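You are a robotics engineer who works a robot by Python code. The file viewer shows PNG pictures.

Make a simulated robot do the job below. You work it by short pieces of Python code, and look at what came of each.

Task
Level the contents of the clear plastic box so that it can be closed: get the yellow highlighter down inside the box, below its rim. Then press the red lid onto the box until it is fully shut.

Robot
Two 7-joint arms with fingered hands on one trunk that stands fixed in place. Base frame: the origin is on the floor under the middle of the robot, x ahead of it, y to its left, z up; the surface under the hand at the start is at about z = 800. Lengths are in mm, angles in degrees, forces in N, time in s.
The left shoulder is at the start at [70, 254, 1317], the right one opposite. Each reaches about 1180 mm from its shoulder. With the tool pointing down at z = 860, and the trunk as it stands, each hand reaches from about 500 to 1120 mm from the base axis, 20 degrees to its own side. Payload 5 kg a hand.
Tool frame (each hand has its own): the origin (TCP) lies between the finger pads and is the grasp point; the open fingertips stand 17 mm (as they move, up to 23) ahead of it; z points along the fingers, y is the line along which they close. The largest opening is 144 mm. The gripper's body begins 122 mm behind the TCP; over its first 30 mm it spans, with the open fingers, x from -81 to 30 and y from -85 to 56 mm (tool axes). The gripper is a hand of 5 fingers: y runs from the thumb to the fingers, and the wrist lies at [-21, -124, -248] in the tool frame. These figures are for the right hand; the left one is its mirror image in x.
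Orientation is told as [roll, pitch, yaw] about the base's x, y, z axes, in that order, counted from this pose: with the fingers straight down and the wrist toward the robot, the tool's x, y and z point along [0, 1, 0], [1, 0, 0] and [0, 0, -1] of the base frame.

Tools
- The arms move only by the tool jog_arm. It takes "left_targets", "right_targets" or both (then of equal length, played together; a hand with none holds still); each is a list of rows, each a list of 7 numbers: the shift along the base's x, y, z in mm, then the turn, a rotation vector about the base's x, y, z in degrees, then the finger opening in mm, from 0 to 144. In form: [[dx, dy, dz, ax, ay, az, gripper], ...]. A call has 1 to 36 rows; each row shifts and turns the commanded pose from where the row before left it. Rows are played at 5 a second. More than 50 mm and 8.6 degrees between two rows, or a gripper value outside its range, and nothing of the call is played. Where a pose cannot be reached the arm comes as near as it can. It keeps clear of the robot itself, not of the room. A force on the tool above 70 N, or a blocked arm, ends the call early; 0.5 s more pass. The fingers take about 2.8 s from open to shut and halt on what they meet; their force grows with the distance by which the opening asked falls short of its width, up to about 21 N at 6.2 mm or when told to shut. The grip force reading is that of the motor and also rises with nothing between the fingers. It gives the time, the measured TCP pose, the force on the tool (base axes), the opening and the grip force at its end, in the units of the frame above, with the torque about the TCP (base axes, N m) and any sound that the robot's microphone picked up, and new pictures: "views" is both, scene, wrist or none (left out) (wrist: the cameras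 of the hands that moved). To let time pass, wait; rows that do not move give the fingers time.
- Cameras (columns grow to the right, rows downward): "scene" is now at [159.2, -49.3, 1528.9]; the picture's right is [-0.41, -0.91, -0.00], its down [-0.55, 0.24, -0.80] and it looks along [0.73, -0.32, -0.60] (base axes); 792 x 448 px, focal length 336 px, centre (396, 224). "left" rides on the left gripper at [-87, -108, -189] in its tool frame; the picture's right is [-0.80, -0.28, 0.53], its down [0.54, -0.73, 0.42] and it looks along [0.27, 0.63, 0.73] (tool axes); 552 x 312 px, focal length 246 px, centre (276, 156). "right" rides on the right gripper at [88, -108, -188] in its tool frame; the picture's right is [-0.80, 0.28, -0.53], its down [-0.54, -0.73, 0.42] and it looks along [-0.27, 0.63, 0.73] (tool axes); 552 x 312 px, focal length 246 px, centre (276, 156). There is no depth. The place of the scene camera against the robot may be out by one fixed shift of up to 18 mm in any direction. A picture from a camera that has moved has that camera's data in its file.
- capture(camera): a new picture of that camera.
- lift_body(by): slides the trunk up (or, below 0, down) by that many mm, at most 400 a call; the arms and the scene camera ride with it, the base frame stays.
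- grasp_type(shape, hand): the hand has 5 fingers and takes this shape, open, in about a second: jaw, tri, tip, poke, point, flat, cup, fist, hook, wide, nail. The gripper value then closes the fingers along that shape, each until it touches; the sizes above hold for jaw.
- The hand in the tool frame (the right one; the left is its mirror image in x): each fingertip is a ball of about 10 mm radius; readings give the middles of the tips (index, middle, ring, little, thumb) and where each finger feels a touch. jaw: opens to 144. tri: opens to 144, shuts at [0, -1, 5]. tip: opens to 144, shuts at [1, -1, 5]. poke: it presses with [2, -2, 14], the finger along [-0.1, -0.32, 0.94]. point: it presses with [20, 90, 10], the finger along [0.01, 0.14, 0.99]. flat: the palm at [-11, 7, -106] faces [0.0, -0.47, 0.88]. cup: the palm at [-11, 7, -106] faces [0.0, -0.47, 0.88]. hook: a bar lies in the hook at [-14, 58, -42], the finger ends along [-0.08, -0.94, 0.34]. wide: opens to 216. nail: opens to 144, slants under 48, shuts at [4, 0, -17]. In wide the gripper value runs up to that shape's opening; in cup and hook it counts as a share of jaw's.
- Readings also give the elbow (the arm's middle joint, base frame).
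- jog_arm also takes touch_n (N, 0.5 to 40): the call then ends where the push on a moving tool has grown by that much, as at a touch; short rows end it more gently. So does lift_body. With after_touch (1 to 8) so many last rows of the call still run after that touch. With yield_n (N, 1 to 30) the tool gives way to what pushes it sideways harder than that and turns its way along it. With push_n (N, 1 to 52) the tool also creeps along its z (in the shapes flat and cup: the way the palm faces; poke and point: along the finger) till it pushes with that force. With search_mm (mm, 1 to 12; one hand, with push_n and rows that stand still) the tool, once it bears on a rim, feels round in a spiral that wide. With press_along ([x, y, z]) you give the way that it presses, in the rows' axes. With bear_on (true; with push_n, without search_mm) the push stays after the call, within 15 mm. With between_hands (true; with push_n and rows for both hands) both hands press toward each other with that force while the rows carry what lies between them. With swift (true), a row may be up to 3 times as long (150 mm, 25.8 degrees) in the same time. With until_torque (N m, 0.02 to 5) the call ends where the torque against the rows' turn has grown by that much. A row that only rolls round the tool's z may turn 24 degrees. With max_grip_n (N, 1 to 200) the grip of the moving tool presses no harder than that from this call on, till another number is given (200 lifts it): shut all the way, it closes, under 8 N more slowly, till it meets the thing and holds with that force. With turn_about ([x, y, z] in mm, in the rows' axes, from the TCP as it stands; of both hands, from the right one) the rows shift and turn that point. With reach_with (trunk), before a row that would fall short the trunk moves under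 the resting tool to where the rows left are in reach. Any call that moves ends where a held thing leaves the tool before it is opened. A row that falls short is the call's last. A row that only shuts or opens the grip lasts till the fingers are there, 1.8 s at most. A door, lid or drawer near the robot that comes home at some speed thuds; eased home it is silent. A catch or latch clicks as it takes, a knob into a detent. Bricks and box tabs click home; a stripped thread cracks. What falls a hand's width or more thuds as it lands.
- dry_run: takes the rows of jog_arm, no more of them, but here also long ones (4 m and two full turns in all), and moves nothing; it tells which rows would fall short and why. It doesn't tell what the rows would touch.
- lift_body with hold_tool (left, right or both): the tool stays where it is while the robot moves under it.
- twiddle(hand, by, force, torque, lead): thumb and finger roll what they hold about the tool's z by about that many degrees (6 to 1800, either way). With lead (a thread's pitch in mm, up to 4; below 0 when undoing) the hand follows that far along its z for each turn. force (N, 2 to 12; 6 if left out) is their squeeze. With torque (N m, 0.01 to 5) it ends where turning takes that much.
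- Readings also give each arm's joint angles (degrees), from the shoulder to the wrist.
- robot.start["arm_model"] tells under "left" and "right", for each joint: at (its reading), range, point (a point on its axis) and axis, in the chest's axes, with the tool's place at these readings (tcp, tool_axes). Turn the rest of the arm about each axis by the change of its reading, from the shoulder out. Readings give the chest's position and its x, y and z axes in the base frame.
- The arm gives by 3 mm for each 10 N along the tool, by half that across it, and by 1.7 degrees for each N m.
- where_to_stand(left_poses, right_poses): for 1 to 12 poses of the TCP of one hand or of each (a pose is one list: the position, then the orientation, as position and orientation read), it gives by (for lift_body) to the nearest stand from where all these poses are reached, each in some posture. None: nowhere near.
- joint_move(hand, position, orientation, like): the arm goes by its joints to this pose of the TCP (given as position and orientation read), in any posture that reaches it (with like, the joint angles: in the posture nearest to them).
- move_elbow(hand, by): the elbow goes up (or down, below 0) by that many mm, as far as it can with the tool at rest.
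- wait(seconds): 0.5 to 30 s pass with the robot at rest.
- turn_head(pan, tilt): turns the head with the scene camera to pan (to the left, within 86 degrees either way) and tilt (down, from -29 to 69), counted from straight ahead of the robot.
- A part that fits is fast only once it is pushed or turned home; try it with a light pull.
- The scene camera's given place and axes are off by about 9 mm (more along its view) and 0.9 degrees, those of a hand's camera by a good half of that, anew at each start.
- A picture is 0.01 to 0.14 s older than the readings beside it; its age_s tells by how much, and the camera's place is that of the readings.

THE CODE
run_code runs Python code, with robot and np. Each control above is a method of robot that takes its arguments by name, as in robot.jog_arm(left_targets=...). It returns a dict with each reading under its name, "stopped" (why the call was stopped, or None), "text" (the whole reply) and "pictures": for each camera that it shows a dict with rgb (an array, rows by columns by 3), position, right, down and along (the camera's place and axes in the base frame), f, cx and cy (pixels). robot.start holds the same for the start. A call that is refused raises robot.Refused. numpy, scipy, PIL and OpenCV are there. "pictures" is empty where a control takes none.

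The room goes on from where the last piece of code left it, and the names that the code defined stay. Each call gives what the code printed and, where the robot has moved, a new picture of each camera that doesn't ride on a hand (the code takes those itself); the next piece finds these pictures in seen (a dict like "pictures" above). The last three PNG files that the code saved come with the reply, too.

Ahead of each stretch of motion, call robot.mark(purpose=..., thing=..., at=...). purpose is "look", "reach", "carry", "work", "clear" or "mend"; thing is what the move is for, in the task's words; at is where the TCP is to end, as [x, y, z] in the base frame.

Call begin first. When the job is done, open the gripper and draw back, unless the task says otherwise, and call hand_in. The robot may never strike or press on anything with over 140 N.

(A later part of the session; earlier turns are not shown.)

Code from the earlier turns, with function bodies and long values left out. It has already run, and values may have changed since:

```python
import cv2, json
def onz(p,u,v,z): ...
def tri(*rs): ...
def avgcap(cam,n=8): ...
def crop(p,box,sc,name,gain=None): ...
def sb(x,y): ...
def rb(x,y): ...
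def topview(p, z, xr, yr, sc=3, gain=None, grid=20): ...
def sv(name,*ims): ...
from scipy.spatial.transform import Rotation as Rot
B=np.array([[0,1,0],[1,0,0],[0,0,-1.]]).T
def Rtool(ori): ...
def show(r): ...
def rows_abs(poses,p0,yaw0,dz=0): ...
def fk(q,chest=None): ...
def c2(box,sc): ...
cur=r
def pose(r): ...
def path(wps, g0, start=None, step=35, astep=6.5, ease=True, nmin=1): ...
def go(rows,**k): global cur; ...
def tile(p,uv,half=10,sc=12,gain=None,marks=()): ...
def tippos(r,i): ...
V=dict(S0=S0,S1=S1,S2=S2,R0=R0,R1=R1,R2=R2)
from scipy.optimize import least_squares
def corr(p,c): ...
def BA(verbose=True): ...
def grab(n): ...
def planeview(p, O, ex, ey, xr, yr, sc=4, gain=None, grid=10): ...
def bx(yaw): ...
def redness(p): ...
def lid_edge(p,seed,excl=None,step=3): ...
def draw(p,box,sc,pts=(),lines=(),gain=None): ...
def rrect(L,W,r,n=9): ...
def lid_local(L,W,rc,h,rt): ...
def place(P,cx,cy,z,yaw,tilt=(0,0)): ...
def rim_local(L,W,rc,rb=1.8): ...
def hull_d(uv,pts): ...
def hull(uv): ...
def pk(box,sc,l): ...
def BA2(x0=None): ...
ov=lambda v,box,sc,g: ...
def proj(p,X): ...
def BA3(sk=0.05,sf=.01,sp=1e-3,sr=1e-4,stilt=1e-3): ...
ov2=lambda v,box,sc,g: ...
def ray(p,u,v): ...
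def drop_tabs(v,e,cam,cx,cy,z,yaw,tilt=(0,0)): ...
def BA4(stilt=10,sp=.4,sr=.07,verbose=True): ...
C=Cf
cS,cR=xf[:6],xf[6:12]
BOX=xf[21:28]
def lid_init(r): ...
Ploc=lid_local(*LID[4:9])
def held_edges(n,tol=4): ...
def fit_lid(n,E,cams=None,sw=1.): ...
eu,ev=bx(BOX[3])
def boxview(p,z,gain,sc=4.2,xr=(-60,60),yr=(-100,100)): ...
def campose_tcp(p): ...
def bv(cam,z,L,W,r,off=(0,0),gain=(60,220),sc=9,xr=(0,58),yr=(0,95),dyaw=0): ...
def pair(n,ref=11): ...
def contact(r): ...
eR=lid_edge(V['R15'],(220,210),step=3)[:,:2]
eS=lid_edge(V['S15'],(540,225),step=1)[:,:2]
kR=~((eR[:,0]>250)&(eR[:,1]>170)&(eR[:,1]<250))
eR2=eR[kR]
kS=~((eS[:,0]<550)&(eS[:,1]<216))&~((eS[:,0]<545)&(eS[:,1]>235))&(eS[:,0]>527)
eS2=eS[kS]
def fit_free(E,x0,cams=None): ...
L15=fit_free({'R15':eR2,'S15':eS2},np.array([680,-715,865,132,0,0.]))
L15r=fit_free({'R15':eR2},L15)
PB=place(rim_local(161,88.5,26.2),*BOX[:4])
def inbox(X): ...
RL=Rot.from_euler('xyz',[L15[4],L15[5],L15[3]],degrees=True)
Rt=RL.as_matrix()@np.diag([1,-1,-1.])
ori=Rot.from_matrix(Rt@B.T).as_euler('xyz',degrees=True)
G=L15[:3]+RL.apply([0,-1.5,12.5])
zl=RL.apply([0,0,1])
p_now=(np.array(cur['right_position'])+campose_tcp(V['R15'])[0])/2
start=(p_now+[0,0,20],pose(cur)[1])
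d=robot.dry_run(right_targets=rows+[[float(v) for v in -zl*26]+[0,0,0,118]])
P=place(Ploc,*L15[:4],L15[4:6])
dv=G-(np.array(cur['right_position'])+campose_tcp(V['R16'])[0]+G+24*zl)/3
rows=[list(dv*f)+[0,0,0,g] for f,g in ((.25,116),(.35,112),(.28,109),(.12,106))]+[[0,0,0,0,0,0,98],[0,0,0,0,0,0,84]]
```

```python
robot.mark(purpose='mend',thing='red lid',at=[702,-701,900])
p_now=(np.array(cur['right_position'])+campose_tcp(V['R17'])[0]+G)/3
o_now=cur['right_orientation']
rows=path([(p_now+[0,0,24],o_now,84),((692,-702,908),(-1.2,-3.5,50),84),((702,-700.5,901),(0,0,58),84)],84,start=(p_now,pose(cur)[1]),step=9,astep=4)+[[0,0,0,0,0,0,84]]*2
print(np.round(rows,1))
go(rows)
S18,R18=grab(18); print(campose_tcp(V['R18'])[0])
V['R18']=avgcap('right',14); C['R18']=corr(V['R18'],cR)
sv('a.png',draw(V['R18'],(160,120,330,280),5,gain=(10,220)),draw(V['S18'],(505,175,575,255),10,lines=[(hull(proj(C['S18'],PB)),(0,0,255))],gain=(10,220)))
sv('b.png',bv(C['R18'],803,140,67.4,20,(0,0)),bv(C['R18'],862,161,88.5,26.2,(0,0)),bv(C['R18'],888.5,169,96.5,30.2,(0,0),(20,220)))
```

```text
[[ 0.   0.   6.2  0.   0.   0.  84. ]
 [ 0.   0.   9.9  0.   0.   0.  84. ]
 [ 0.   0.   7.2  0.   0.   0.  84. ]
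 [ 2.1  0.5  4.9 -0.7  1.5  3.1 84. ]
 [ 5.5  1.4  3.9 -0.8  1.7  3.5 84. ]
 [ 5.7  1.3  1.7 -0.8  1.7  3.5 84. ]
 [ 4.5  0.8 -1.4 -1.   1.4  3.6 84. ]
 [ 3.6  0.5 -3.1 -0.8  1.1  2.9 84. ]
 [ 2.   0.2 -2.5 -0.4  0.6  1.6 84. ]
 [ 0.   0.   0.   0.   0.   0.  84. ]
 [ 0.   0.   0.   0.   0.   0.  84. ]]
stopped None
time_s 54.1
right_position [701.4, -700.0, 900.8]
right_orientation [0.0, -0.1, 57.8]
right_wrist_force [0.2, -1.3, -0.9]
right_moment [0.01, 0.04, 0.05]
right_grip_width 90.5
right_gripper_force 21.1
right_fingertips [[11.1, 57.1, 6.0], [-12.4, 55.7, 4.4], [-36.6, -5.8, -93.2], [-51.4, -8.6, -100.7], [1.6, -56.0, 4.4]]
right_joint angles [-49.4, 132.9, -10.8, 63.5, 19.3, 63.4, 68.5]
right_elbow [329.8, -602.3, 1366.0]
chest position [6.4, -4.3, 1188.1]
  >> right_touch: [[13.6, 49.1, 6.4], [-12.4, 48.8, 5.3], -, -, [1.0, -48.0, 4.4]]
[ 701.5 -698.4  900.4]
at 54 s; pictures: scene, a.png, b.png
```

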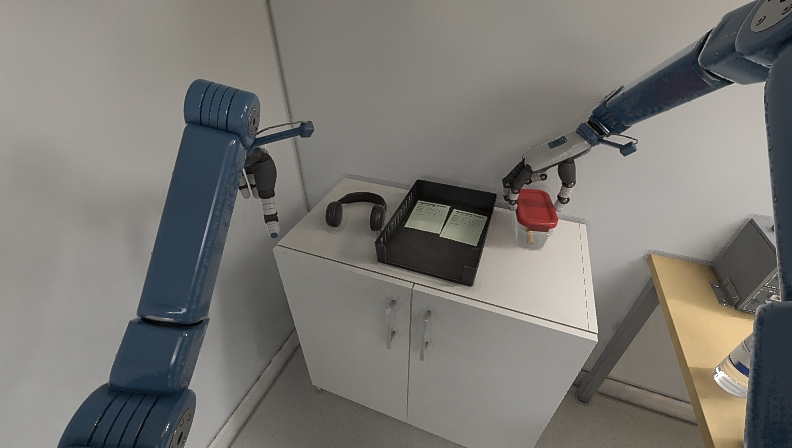

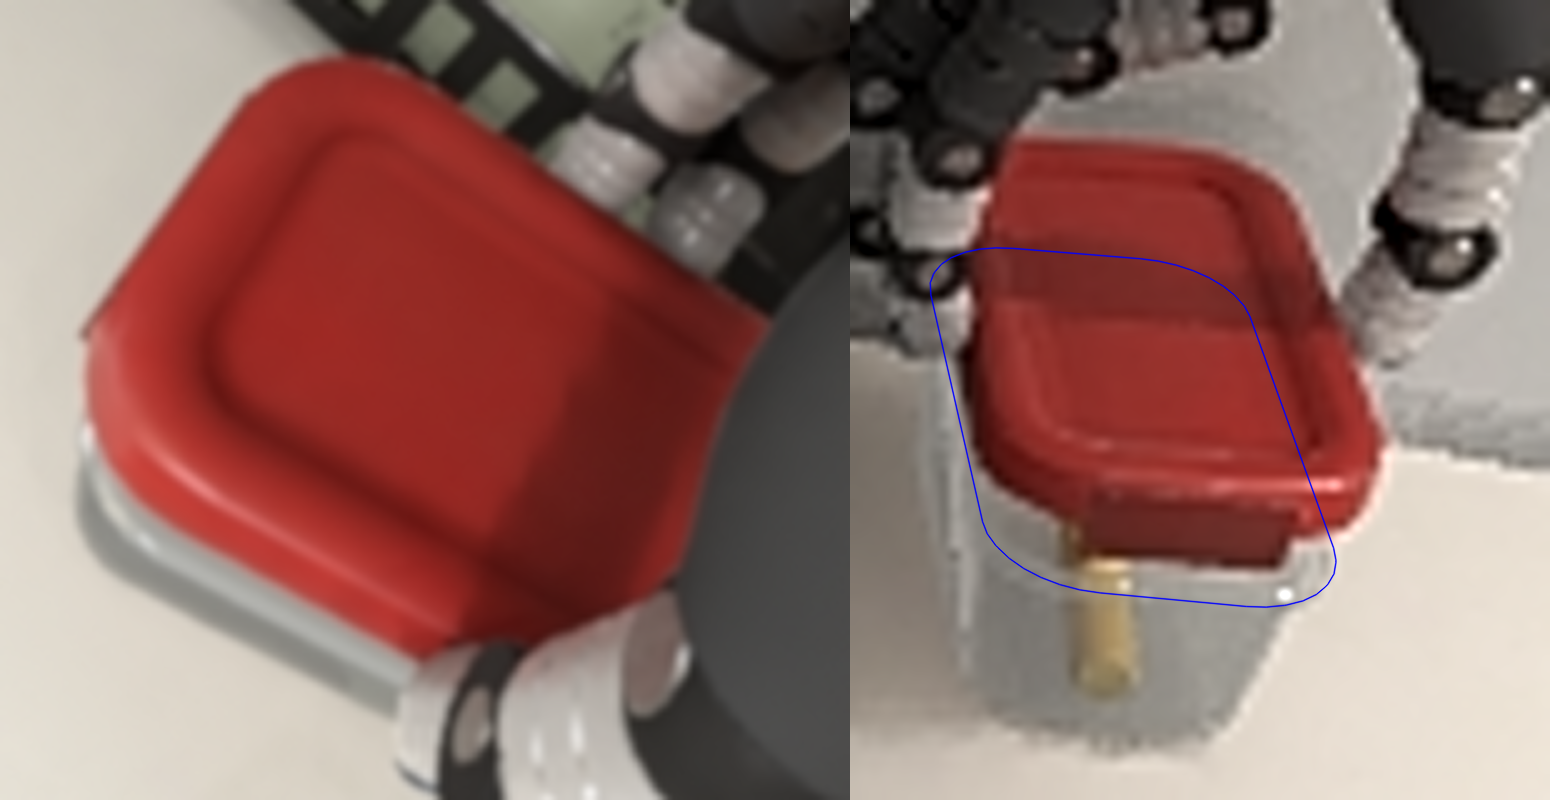

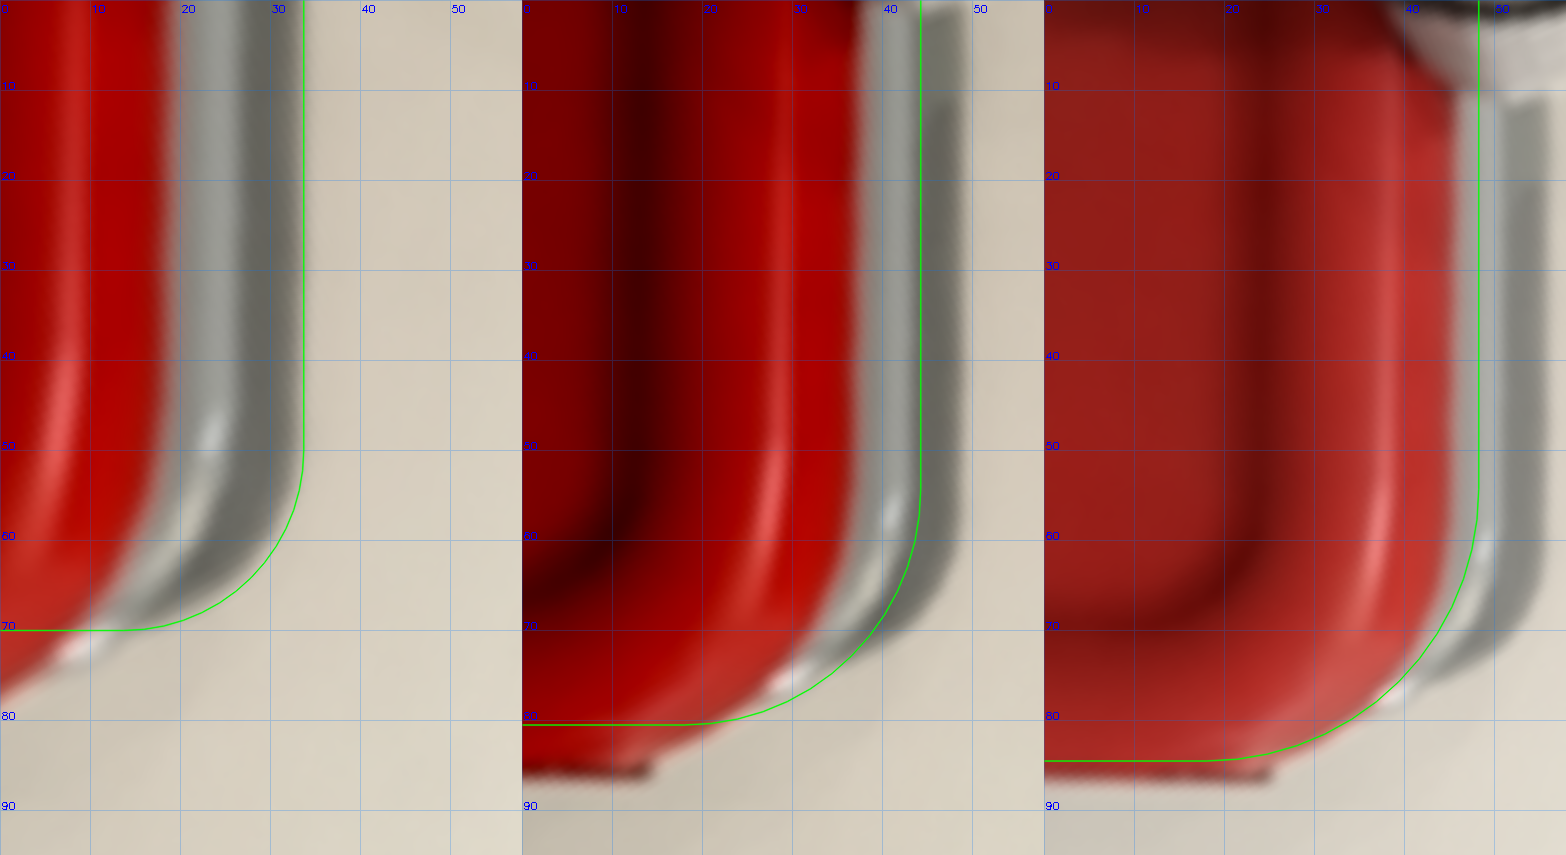

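```python
robot.mark(purpose='carry',thing='red lid',at=[703,-702,872])
s_=1.8*eu-0.9*ev
rows=[[s_[0]*.6,s_[1]*.6,-4,0,0,0.1,84],[s_[0]*.4,s_[1]*.4,-5,0,0,0.1,84],[0,0,-5,0,0,0,84],[0,0,-4,0,0,0,84],[0,0,-3,0,0,0,84]]+[[0,0,-2,0,0,0,84]]*9
go([[float(v) for v in r_] for r_ in rows],touch_n=5)
contact(cur)
def other(): print([l for l in cur['text'].split('\n') if not l.startswith(('left','right','chest','head','trunk'))])
other()
S19,R19=grab(19); print(campose_tcp(V['R19'])[0])
E18=lid_edge(V['R18'],(220,190),step=5)[:,:2]
def pair(n):
    sv('a.png',draw(V['R%d'%n],(160,120,330,280),5,pts=E18,gain=(10,220)),draw(V['S%d'%n],(505,180,575,260),10,gain=(10,220)))
pair(19)
sv('b.png',bv(C['R19'],803,140,67.4,20,(0,0)),bv(C['R19'],campose_tcp(V['R19'])[0][2]-12,169,96.5,30.2,(0,0),(20,220)))
```

```text
stopped stopped in row 9 (right hand): the force on the tool changed by as much as was asked; the commanded pose now lies on the row's line, as far along as the tool got
time_s 56.4
right_position [701.3, -702.6, 878.3]
right_orientation [0.1, -0.2, 58.2]
right_wrist_force [-0.3, 1.0, 3.0]
right_moment [0.11, -0.07, -0.02]
right_grip_width 90.6
right_gripper_force 21.2
right_fingertips [[11.1, 57.1, 6.0], [-12.4, 55.7, 4.4], [-36.6, -5.8, -93.2], [-51.4, -8.6, -100.7], [1.8, -57.5, 4.4]]
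right_joint angles [-52.6, 132.0, -8.8, 62.0, 19.6, 63.3, 67.1]
right_elbow [338.3, -605.8, 1346.8]
chest position [6.2, -4.2, 1188.1]
  >> right_touch: [[12.7, 49.0, 6.3], [-12.5, 49.5, 5.2], -, -, [0.2, -48.8, 3.5]]
Fz 3.0 contact u (far+), v (left+): 0 43  lateral force u,v -0.8 0.7
['time_s: 56.4', "stopped in row 9 (right hand): the force on the tool changed by as much as was asked; the commanded pose now lies on the row's line, as far along as the tool got"]
[ 703.9 -700.9  877.3]
at 56 s; pictures: scene, a.png, b.png
```

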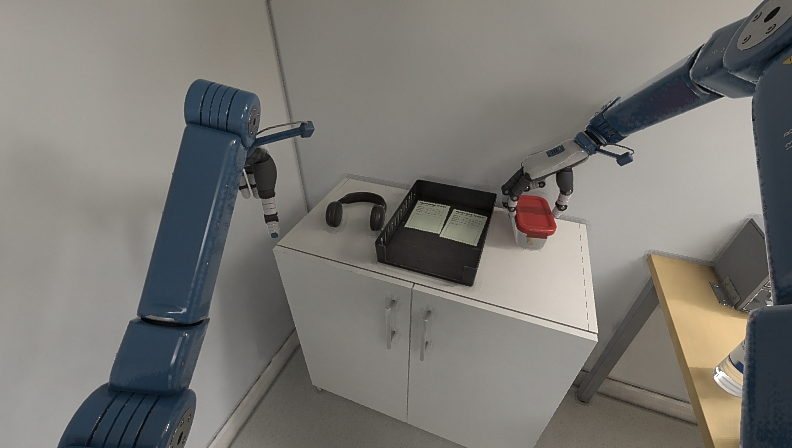

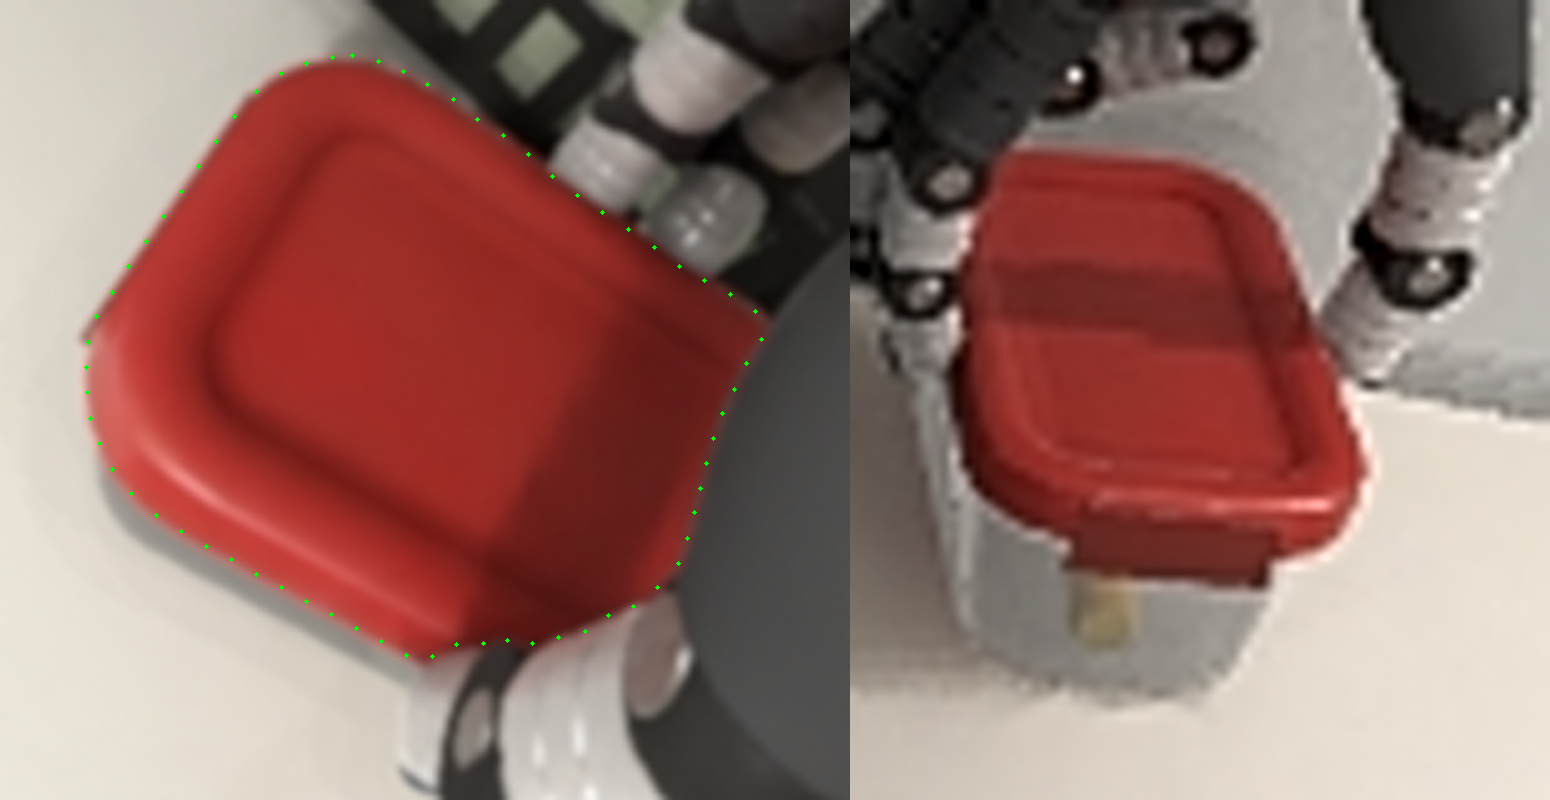

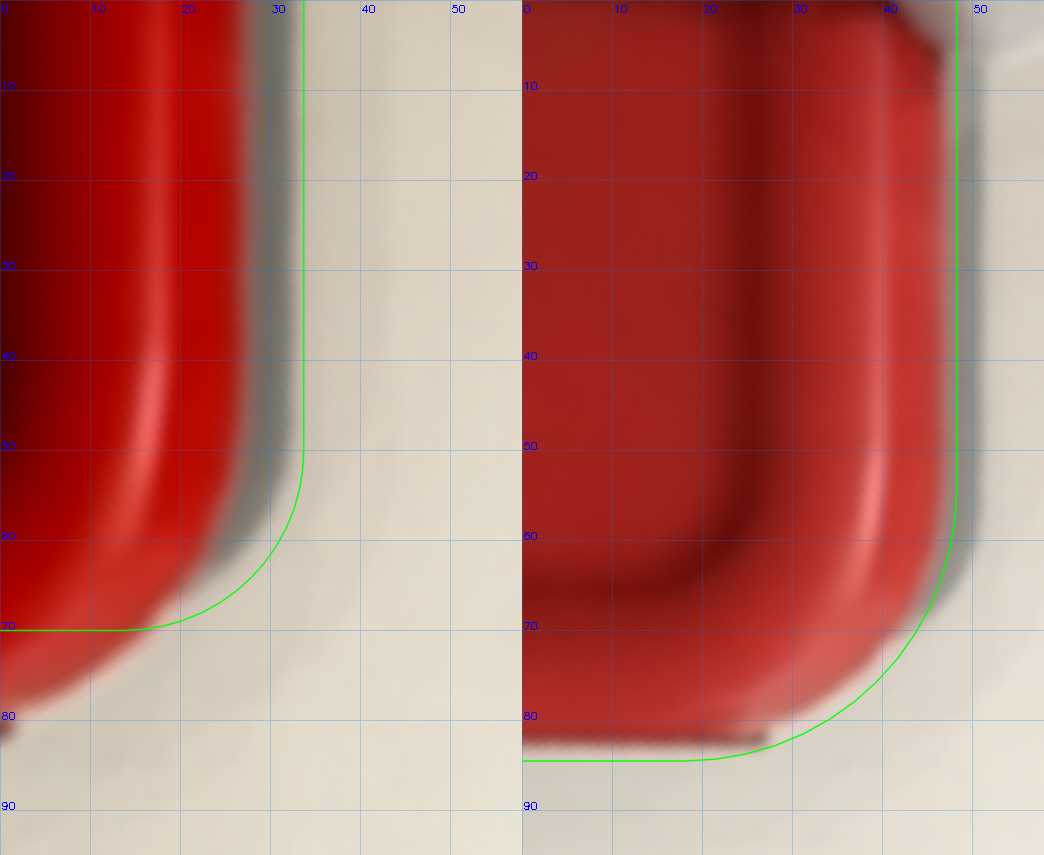

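```python
robot.mark(purpose='work',thing='red lid',at=[703,-702,866])
go([[0,0,-1.5,0,0,0,84]]*5+[[0,0,0,0,0,0,84]]*3); contact(cur); other()
print(cur['right_mean force'])
S20,R20=grab(20); print(campose_tcp(V['R20'])[0]); pair(20)
```

```text
stopped None
time_s 58.3
right_position [701.2, -702.8, 876.5]
right_orientation [-0.1, -0.7, 58.2]
right_wrist_force [-1.9, -0.2, 12.3]
right_moment [0.25, -0.13, -0.03]
right_grip_width 90.5
right_gripper_force 21.4
right_fingertips [[12.6, 56.0, 5.7], [-12.4, 55.7, 4.4], [-36.6, -5.8, -93.2], [-51.4, -8.6, -100.7], [-0.4, -56.4, 4.2]]
right_joint angles [-53.2, 131.7, -8.3, 61.5, 19.7, 63.4, 66.9]
right_elbow [338.8, -607.3, 1342.7]
chest position [6.6, -2.5, 1188.1]
  >> right_touch: [[12.6, 49.9, 6.0], [-12.2, 48.8, 5.6], -, -, [-0.5, -48.1, 4.1]]
Fz 12.3 contact u (far+), v (left+): -2 23  lateral force u,v -1.5 -1.2
['time_s: 58.3']
[-1.18, 0.08, 13.61]
[ 702.1 -700.4  874.7]
at 58 s; pictures: scene, a.png
```

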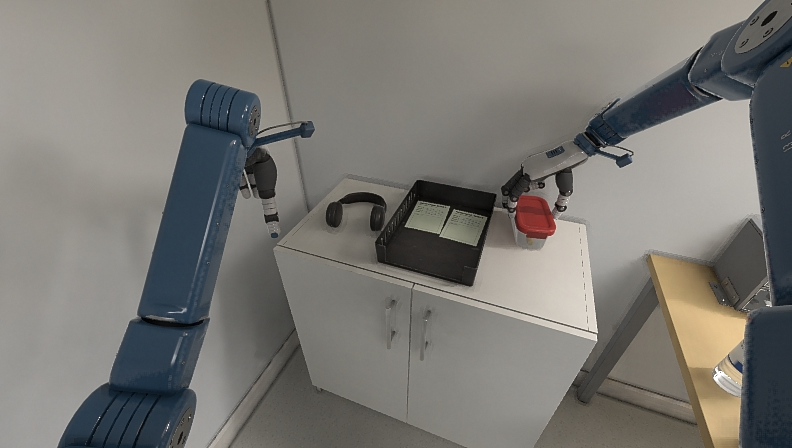

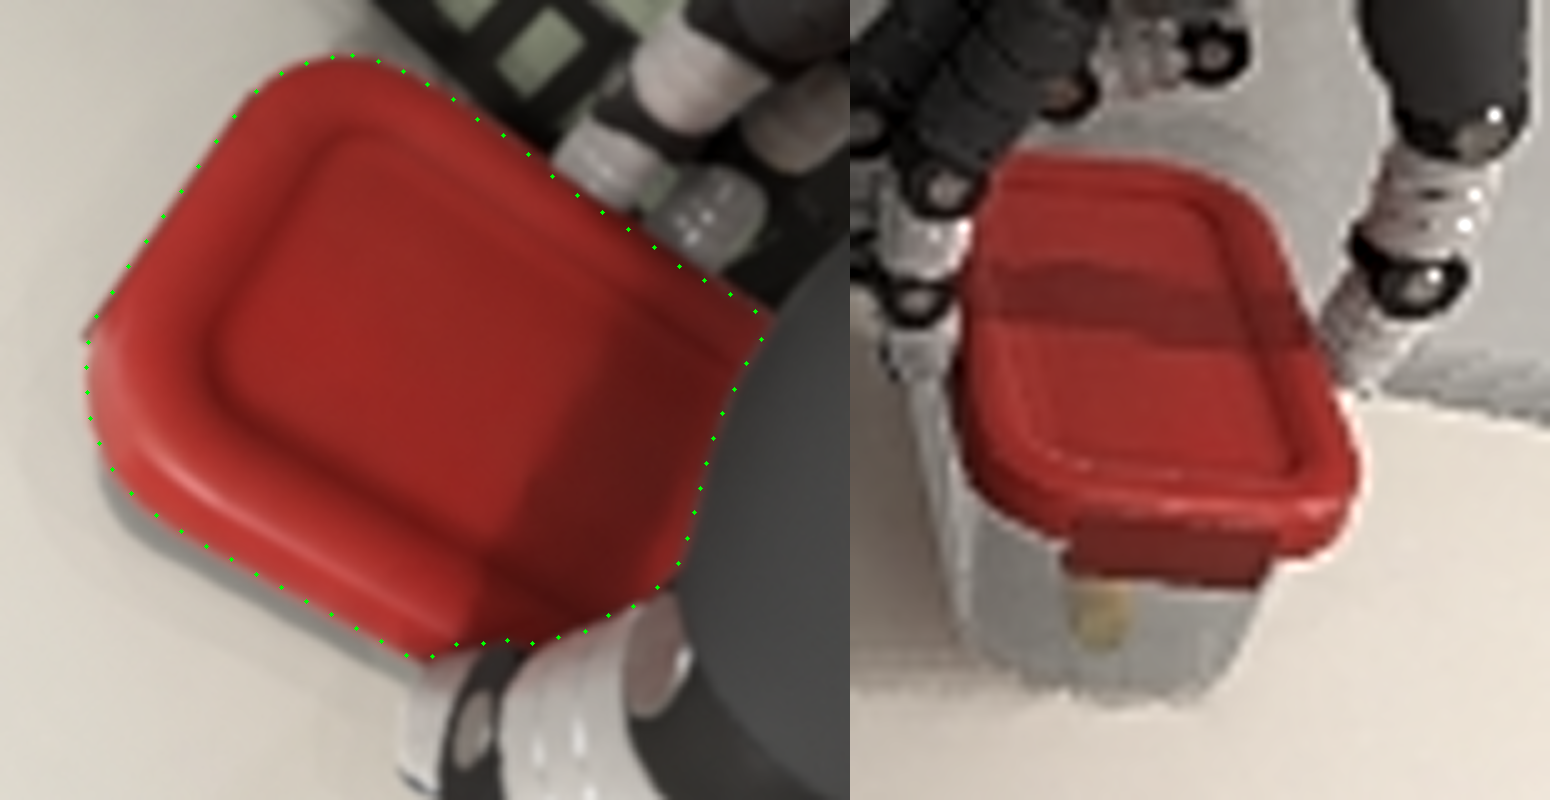

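```python
go([[0,0,-1.8,0,0,0,84]]*5+[[0,0,0,0,0,0,84]]*3); contact(cur); other()
print(cur['right_mean force'])
S21,R21=grab(21); print(campose_tcp(V['R21'])[0]); pair(21)
```

```text
stopped None
time_s 60.0
right_position [703.4, -701.1, 865.5]
right_orientation [-0.3, -0.1, 58.1]
right_wrist_force [-0.3, 1.4, 11.9]
right_moment [0.08, -0.06, 0.04]
right_grip_width 90.8
right_gripper_force 20.9
right_fingertips [[12.6, 56.0, 5.7], [-11.5, 56.1, 5.0], [-36.6, -5.8, -93.2], [-51.4, -8.6, -100.7], [-0.4, -56.4, 4.2]]
right_joint angles [-54.3, 131.7, -7.7, 61.5, 19.8, 62.6, 66.4]
right_elbow [339.2, -606.0, 1340.0]
chest position [7.0, -2.5, 1188.1]
  >> right_touch: [[12.8, 49.1, 6.0], [-12.0, 49.2, 5.3], -, -, [0.0, -48.3, 3.9]]
  >> heard: snap
Fz 11.9 contact u (far+), v (left+): 1 8  lateral force u,v -1.0 1.0
['time_s: 60.0', 'heard: snap']
[-0.86, 0.42, 10.79]
[ 703.8 -700.9  866.4]
at 60 s; pictures: scene, a.png
```

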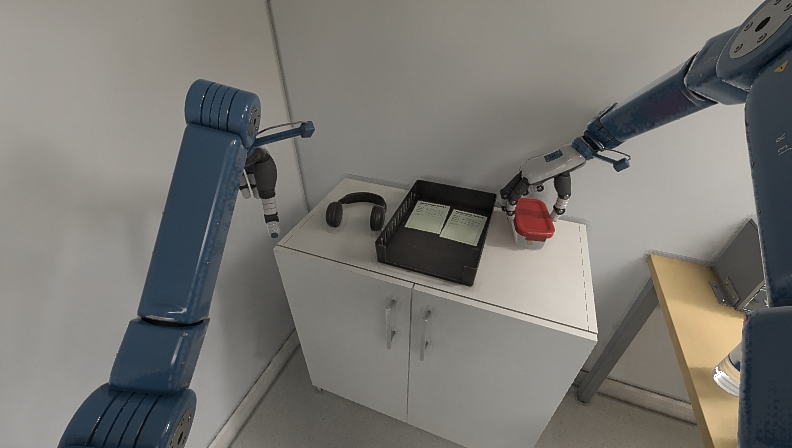

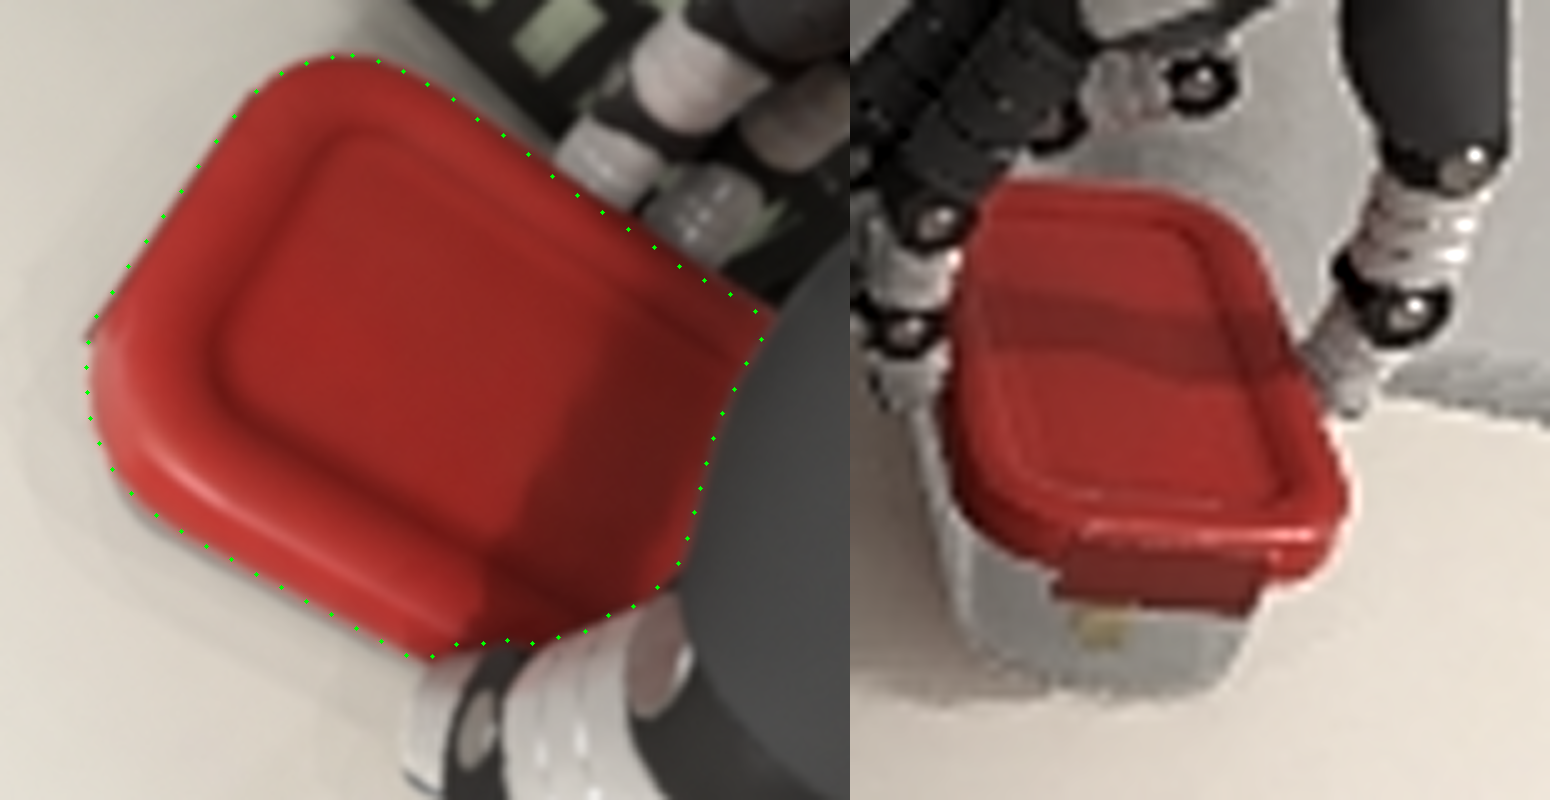

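```python
go([[0,0,-2.5,0,0,0,84]]*4+[[0,0,0,0,0,0,84]]*3); contact(cur); other()
print(cur['right_mean force'])
S22,R22=grab(22); print(campose_tcp(V['R22'])[0]); pair(22)
sv('b.png',draw(V['S21'],(505,190,570,255),11,gain=(10,220)),draw(V['S22'],(505,190,570,255),11,gain=(10,220)))
```

```text
stopped None
time_s 61.5
right_position [704.0, -701.6, 863.1]
right_orientation [-0.5, -0.2, 58.3]
right_wrist_force [-2.1, -0.8, 27.1]
right_moment [-0.03, -0.02, 0.01]
right_grip_width 90.8
right_gripper_force 20.8
right_fingertips [[12.6, 56.0, 5.7], [-11.5, 56.1, 5.0], [-36.6, -5.8, -93.2], [-51.4, -8.6, -100.7], [-0.4, -56.4, 4.2]]
right_joint angles [-55.0, 131.6, -7.3, 61.0, 19.9, 62.6, 66.2]
right_elbow [341.5, -608.9, 1336.4]
chest position [5.0, -1.9, 1187.1]
  >> right_touch: [[11.9, 48.9, 6.6], [-12.2, 49.3, 5.2], -, -, [0.1, -49.3, 3.5]]
Fz 27.1 contact u (far+), v (left+): 1 -1  lateral force u,v -1.3 -1.8
['time_s: 61.5']
[-2.29, -1.11, 26.98]
[ 704.2 -700.8  862.8]
at 62 s; pictures: scene, a.png, b.png
```

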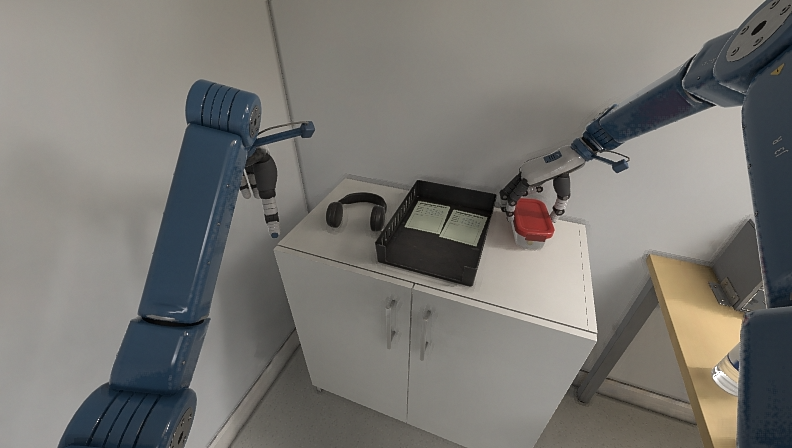

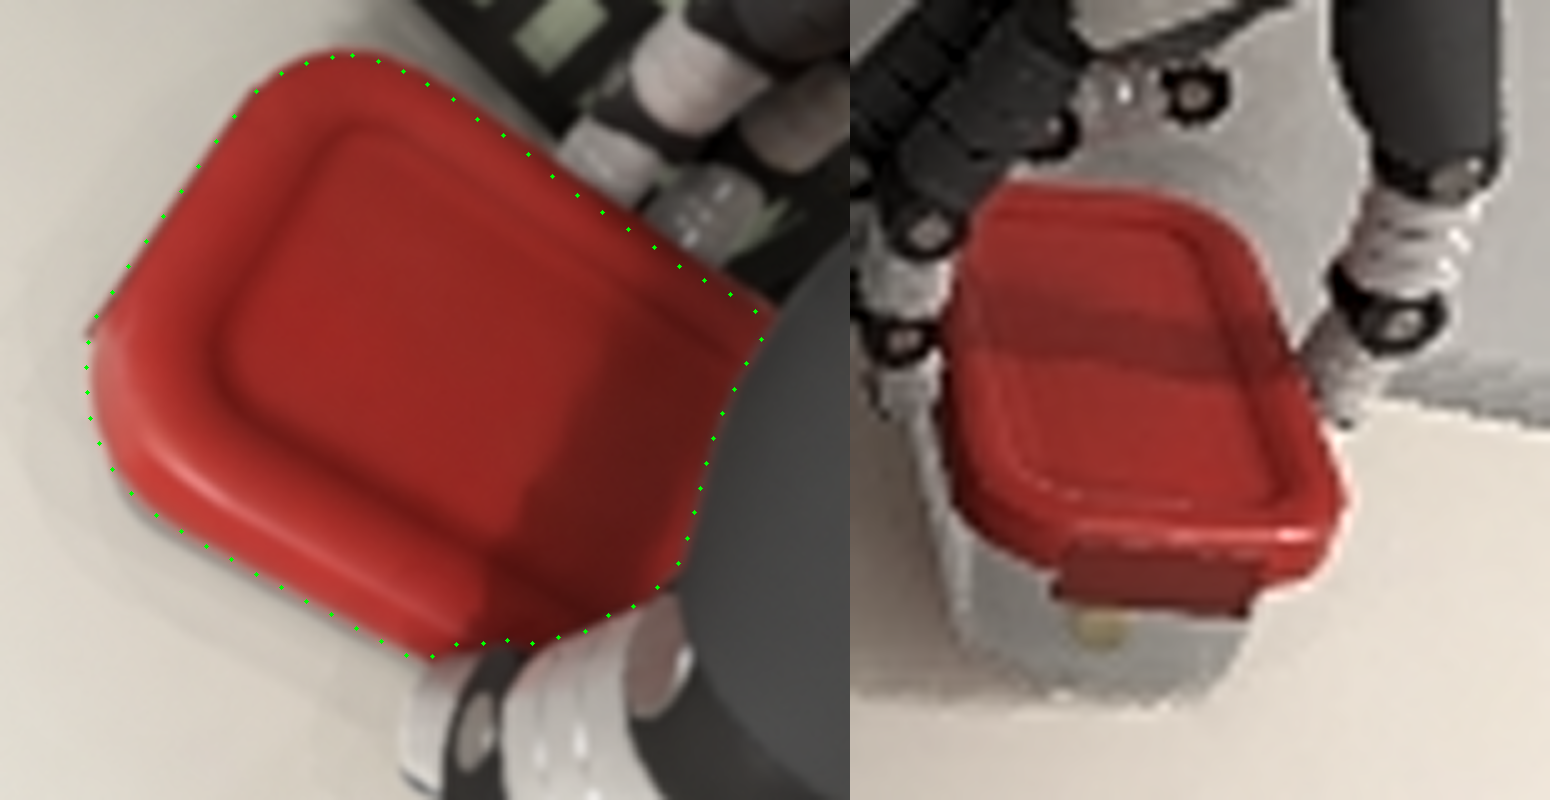

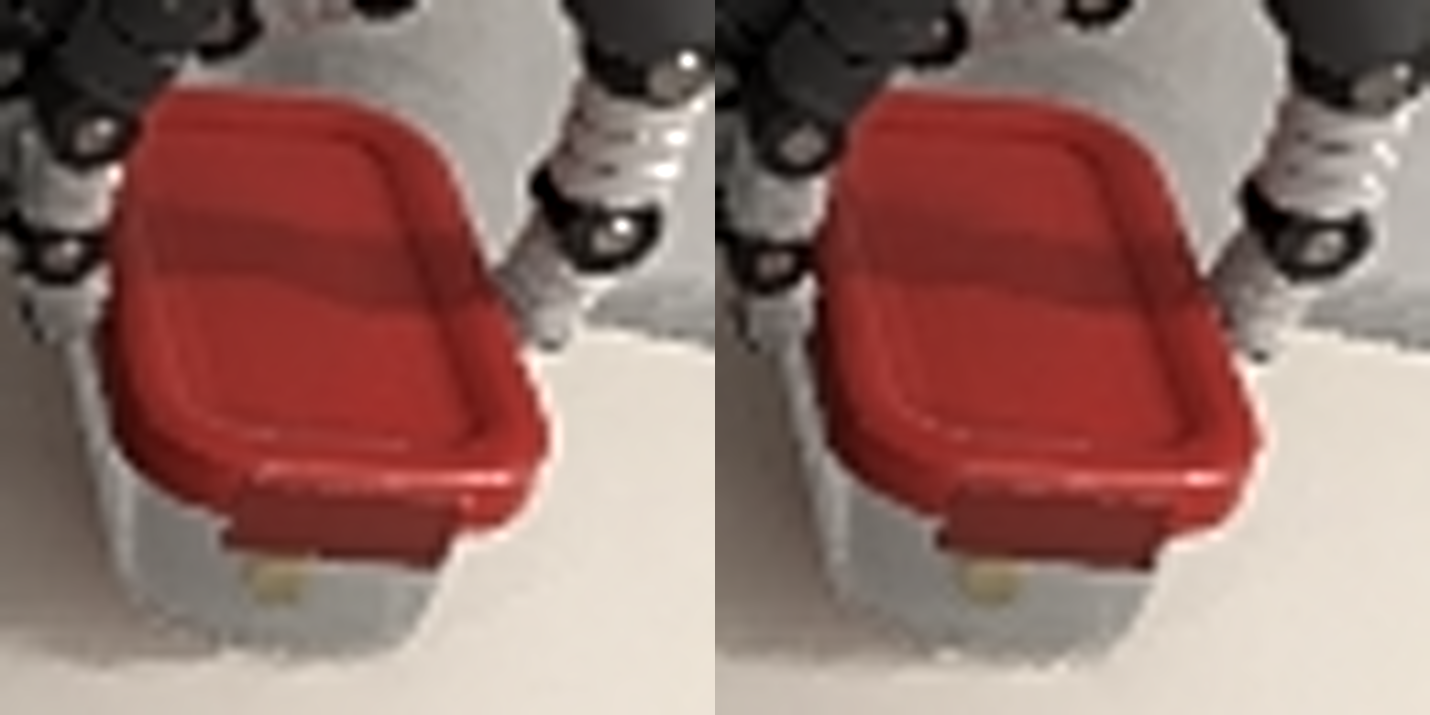

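```python
robot.mark(purpose='clear',thing='red lid',at=[625,-645,990])
go([[0,0,5,0,0,0,84],[0,0,6,0,0,0,84],[0,0,0,0,0,0,116],[0,0,0,0,0,0,116]]); other()
assert cur['right_grip_width']>108 and 'right_touch' not in cur['text']
rows=[[0,0,10,0,0,0,116],[0,0,20,0,0,0,116],[-3,2,24,0,0,0,118],[-12,9,24,0,0,-2,126],[-20,15,20,0,0,-4,134],[-22,16,14,0,0,-4,142],[-15,11,8,0,0,-3,144],[-6,4,3,0,0,-1,144],[0,0,0,0,0,0,144]]
go(rows); other()
S23,R23=grab(23)
eR=lid_edge(V['R23'],proj(R23,[702,-701,866]),step=3)[:,:2]; eS=lid_edge(V['S23'],proj(S23,[702,-701,866]),step=1)[:,:2]
PH=place(Ploc,702.5,-701.3,854,BOX[3]+180)
sv('a.png',draw(V['S23'],(495,185,575,260),11,gain=(10,220)),draw(V['S23'],(495,185,575,260),11,lines=[(hull(proj(S23,PH)),(0,255,0))],gain=(10,220)))
sv('r.png',draw(V['R23'],(0,0,552,312),2,lines=[(hull(proj(R23,PH)),(0,255,0))]))
```

```text
stopped None
time_s 63.8
right_position [701.4, -701.3, 862.3]
right_orientation [-0.1, -0.1, 58.1]
right_wrist_force [0.6, 0.3, -0.2]
right_moment [0.04, 0.02, 0.0]
right_grip_width 115.7
right_gripper_force 0.1
right_fingertips [[12.1, 67.9, 5.8], [-11.6, 68.3, 4.8], [-34.4, -10.5, -79.3], [-51.1, -11.3, -88.7], [-0.9, -70.2, 4.1]]
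right_joint angles [-54.1, 131.6, -7.8, 62.0, 19.6, 62.2, 66.5]
right_elbow [340.4, -607.5, 1340.5]
chest position [8.0, -4.3, 1187.5]
['time_s: 63.8']
stopped None
time_s 65.8
right_position [623.2, -644.0, 984.9]
right_orientation [-0.2, -0.2, 44.0]
right_wrist_force [0.0, 1.0, -0.4]
right_moment [0.0, -0.03, 0.0]
right_grip_width 136.2
right_gripper_force 0.0
right_fingertips [[12.9, 82.3, 3.4], [-12.4, 81.8, 5.1], [-34.7, -9.8, -77.4], [-51.5, -11.6, -87.7], [0.0, -82.4, 3.1]]
right_joint angles [-21.2, 136.7, -26.2, 91.3, 17.7, 46.8, 79.1]
right_elbow [220.1, -587.1, 1482.2]
chest position [6.0, -2.7, 1187.3]
['time_s: 65.8']
at 66 s; pictures: scene, a.png, r.png
```

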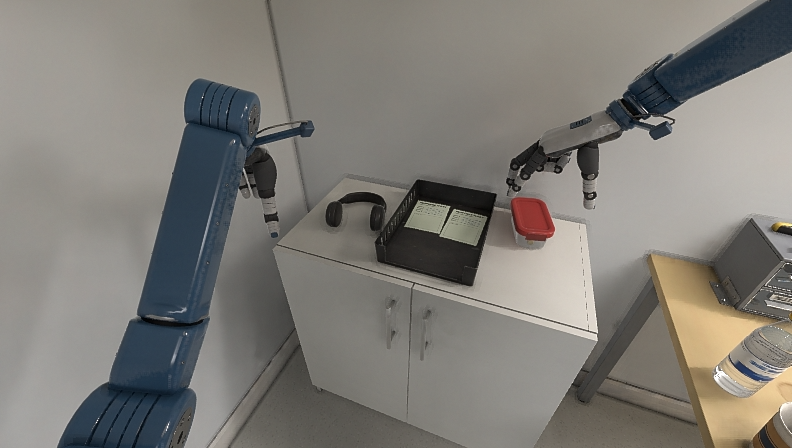

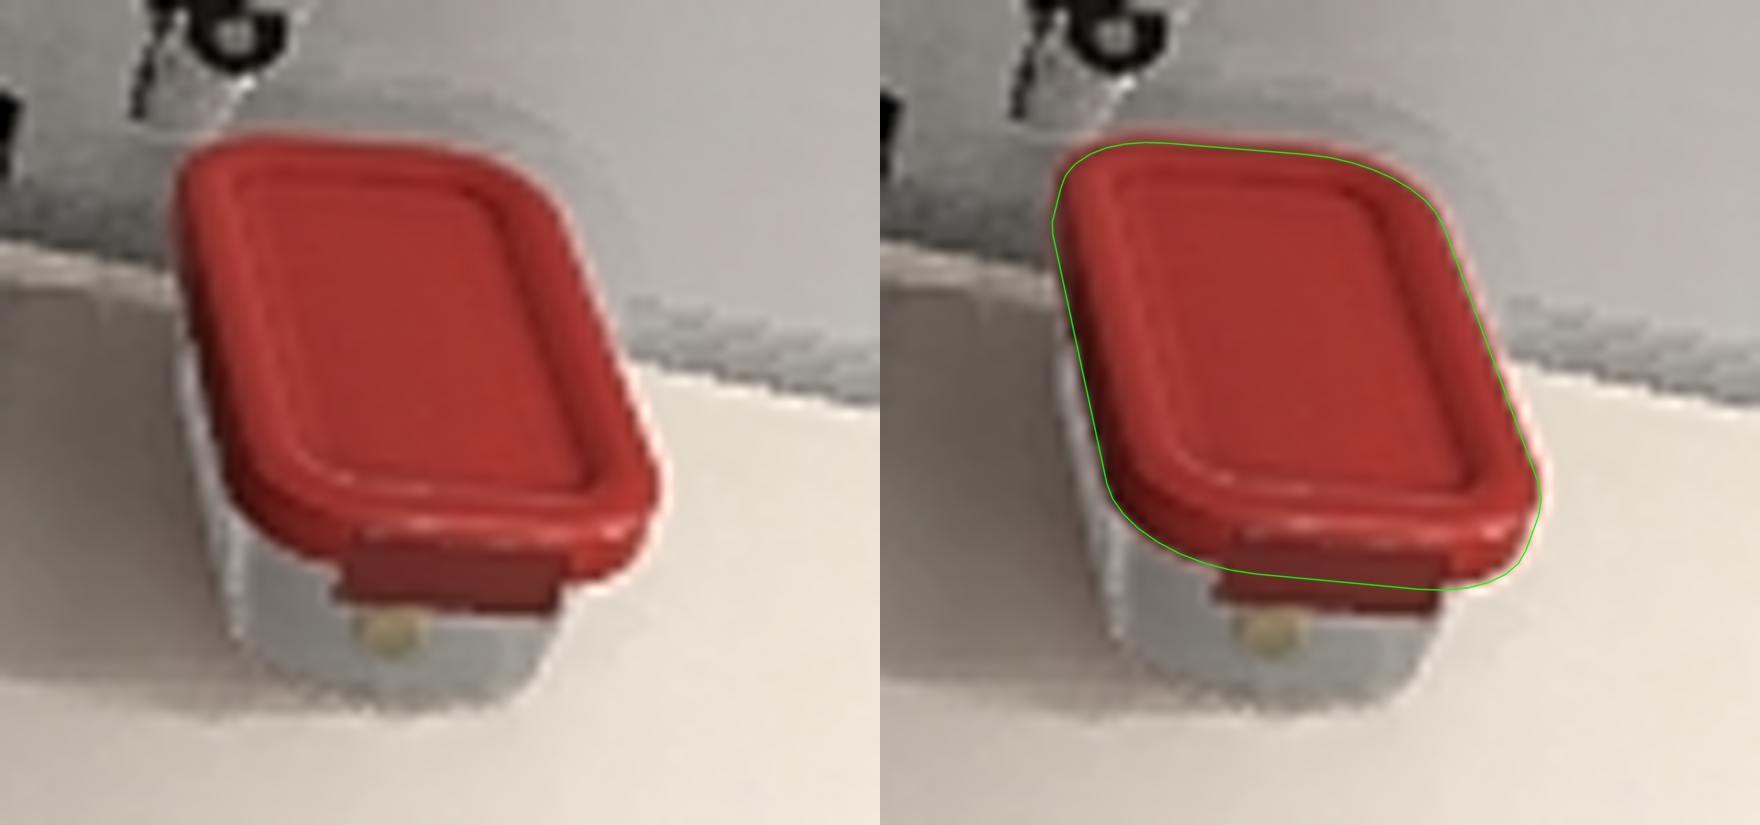

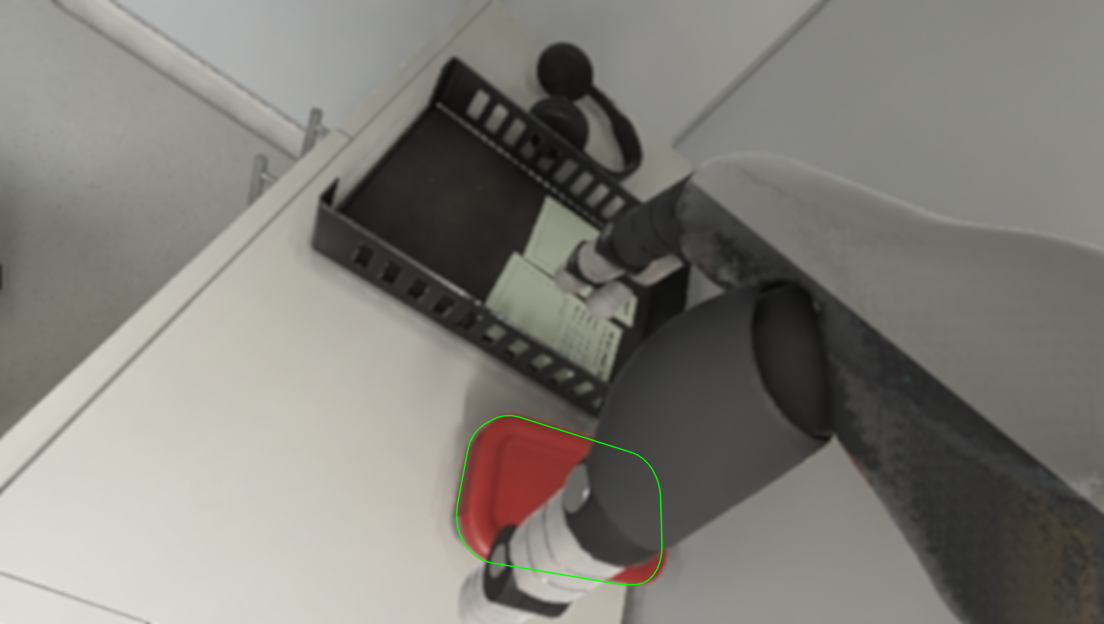

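```python
def shift(a,b,box):
    g=lambda v:cv2.cvtColor(np.asarray(V[v]['rgb'],np.float32),cv2.COLOR_RGB2GRAY)
    A=g(a)[box[1]:box[3],box[0]:box[2]]; W=np.array([[1,0,box[0]],[0,1,box[1]]],np.float32)
    _,W=cv2.findTransformECC(A,g(b),W,cv2.MOTION_TRANSLATION,(3,200,1e-6),None,3); return W[:,2]-box[:2]
def lidrows(v):
    Rn=redness(V[v]); o=[]
    for cols,rng,sg in ((range(526,538),(190,208),1),(range(528,543),(232,248),-1)):
        pr=Rn[rng[0]:rng[1],list(cols)].mean(1); th=35
        i=np.where((pr[:-1]-th)*(pr[1:]-th)<0)[0]; i=i[0] if sg>0 else i[-1]
        o.append(rng[0]+i+(th-pr[i])/(pr[i+1]-pr[i]))
    return np.array(o)
for v in ('S20','S21','S22','S23'):
    s_=shift('S23',v,(440,195,492,288)); print(v,np.round(s_,2).tolist(),np.round(lidrows(v)-s_[1],2).tolist())
kR=(eR[:,0]<285)&(eR[:,1]<262)&~((eR[:,0]>250)&(eR[:,1]>222))
tab=place(np.array([[x,y,z] for x in (84,87) for y in (-27,27) for z in (-13,9)],float),702.5,-701.3,855,BOX[3]+180)
kS=(hull_d(proj(S23,tab),eS)>1.5)&~((eS[:,0]<520)&(eS[:,1]>205))
Lf=fit_free({'R23':eR[kR],'S23':eS[kS]},np.array([702,-701,855,147.6,0,0.]))
print('box',BOX[:4])
sv('a.png',draw(V['S2'],(310,160,610,320),3),draw(V['S23'],(310,160,610,320),3))
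```

```text
S20 [-0.19, 0.34] [194.64, 237.26]
S21 [-0.12, 0.35] [197.29, 239.84]
S22 [-0.18, 0.49] [197.54, 239.82]
S23 [0.01, -0.02] [197.26, 239.8]
lid [ 702.5 -700.9  856.2  147.4    0.5    0.4   -0.    -0. ] sd [0.3 0.2 0.4 0.2 0.5 0.2 0.1 0.1] cost 36.1 110
box [ 701.8 -701.6  863.9  -32.4]
at 66 s; pictures: a.png
```

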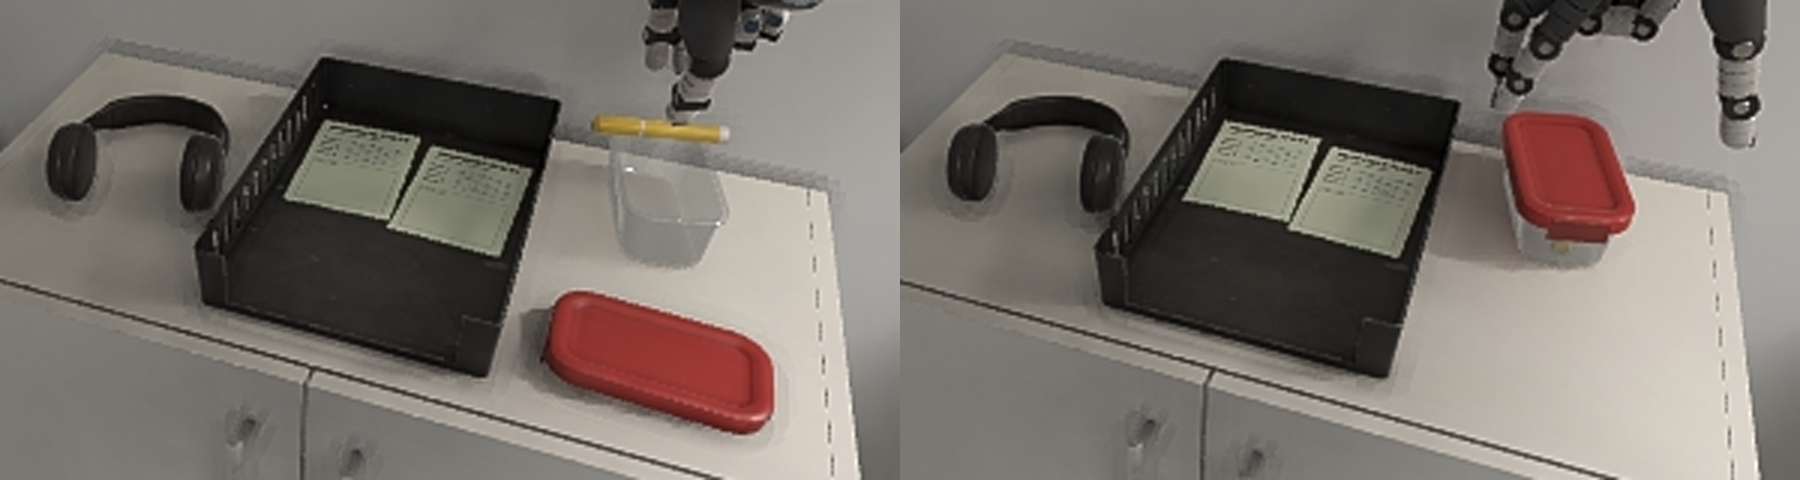

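Request:
hand_in()

```text
Handed in.
```

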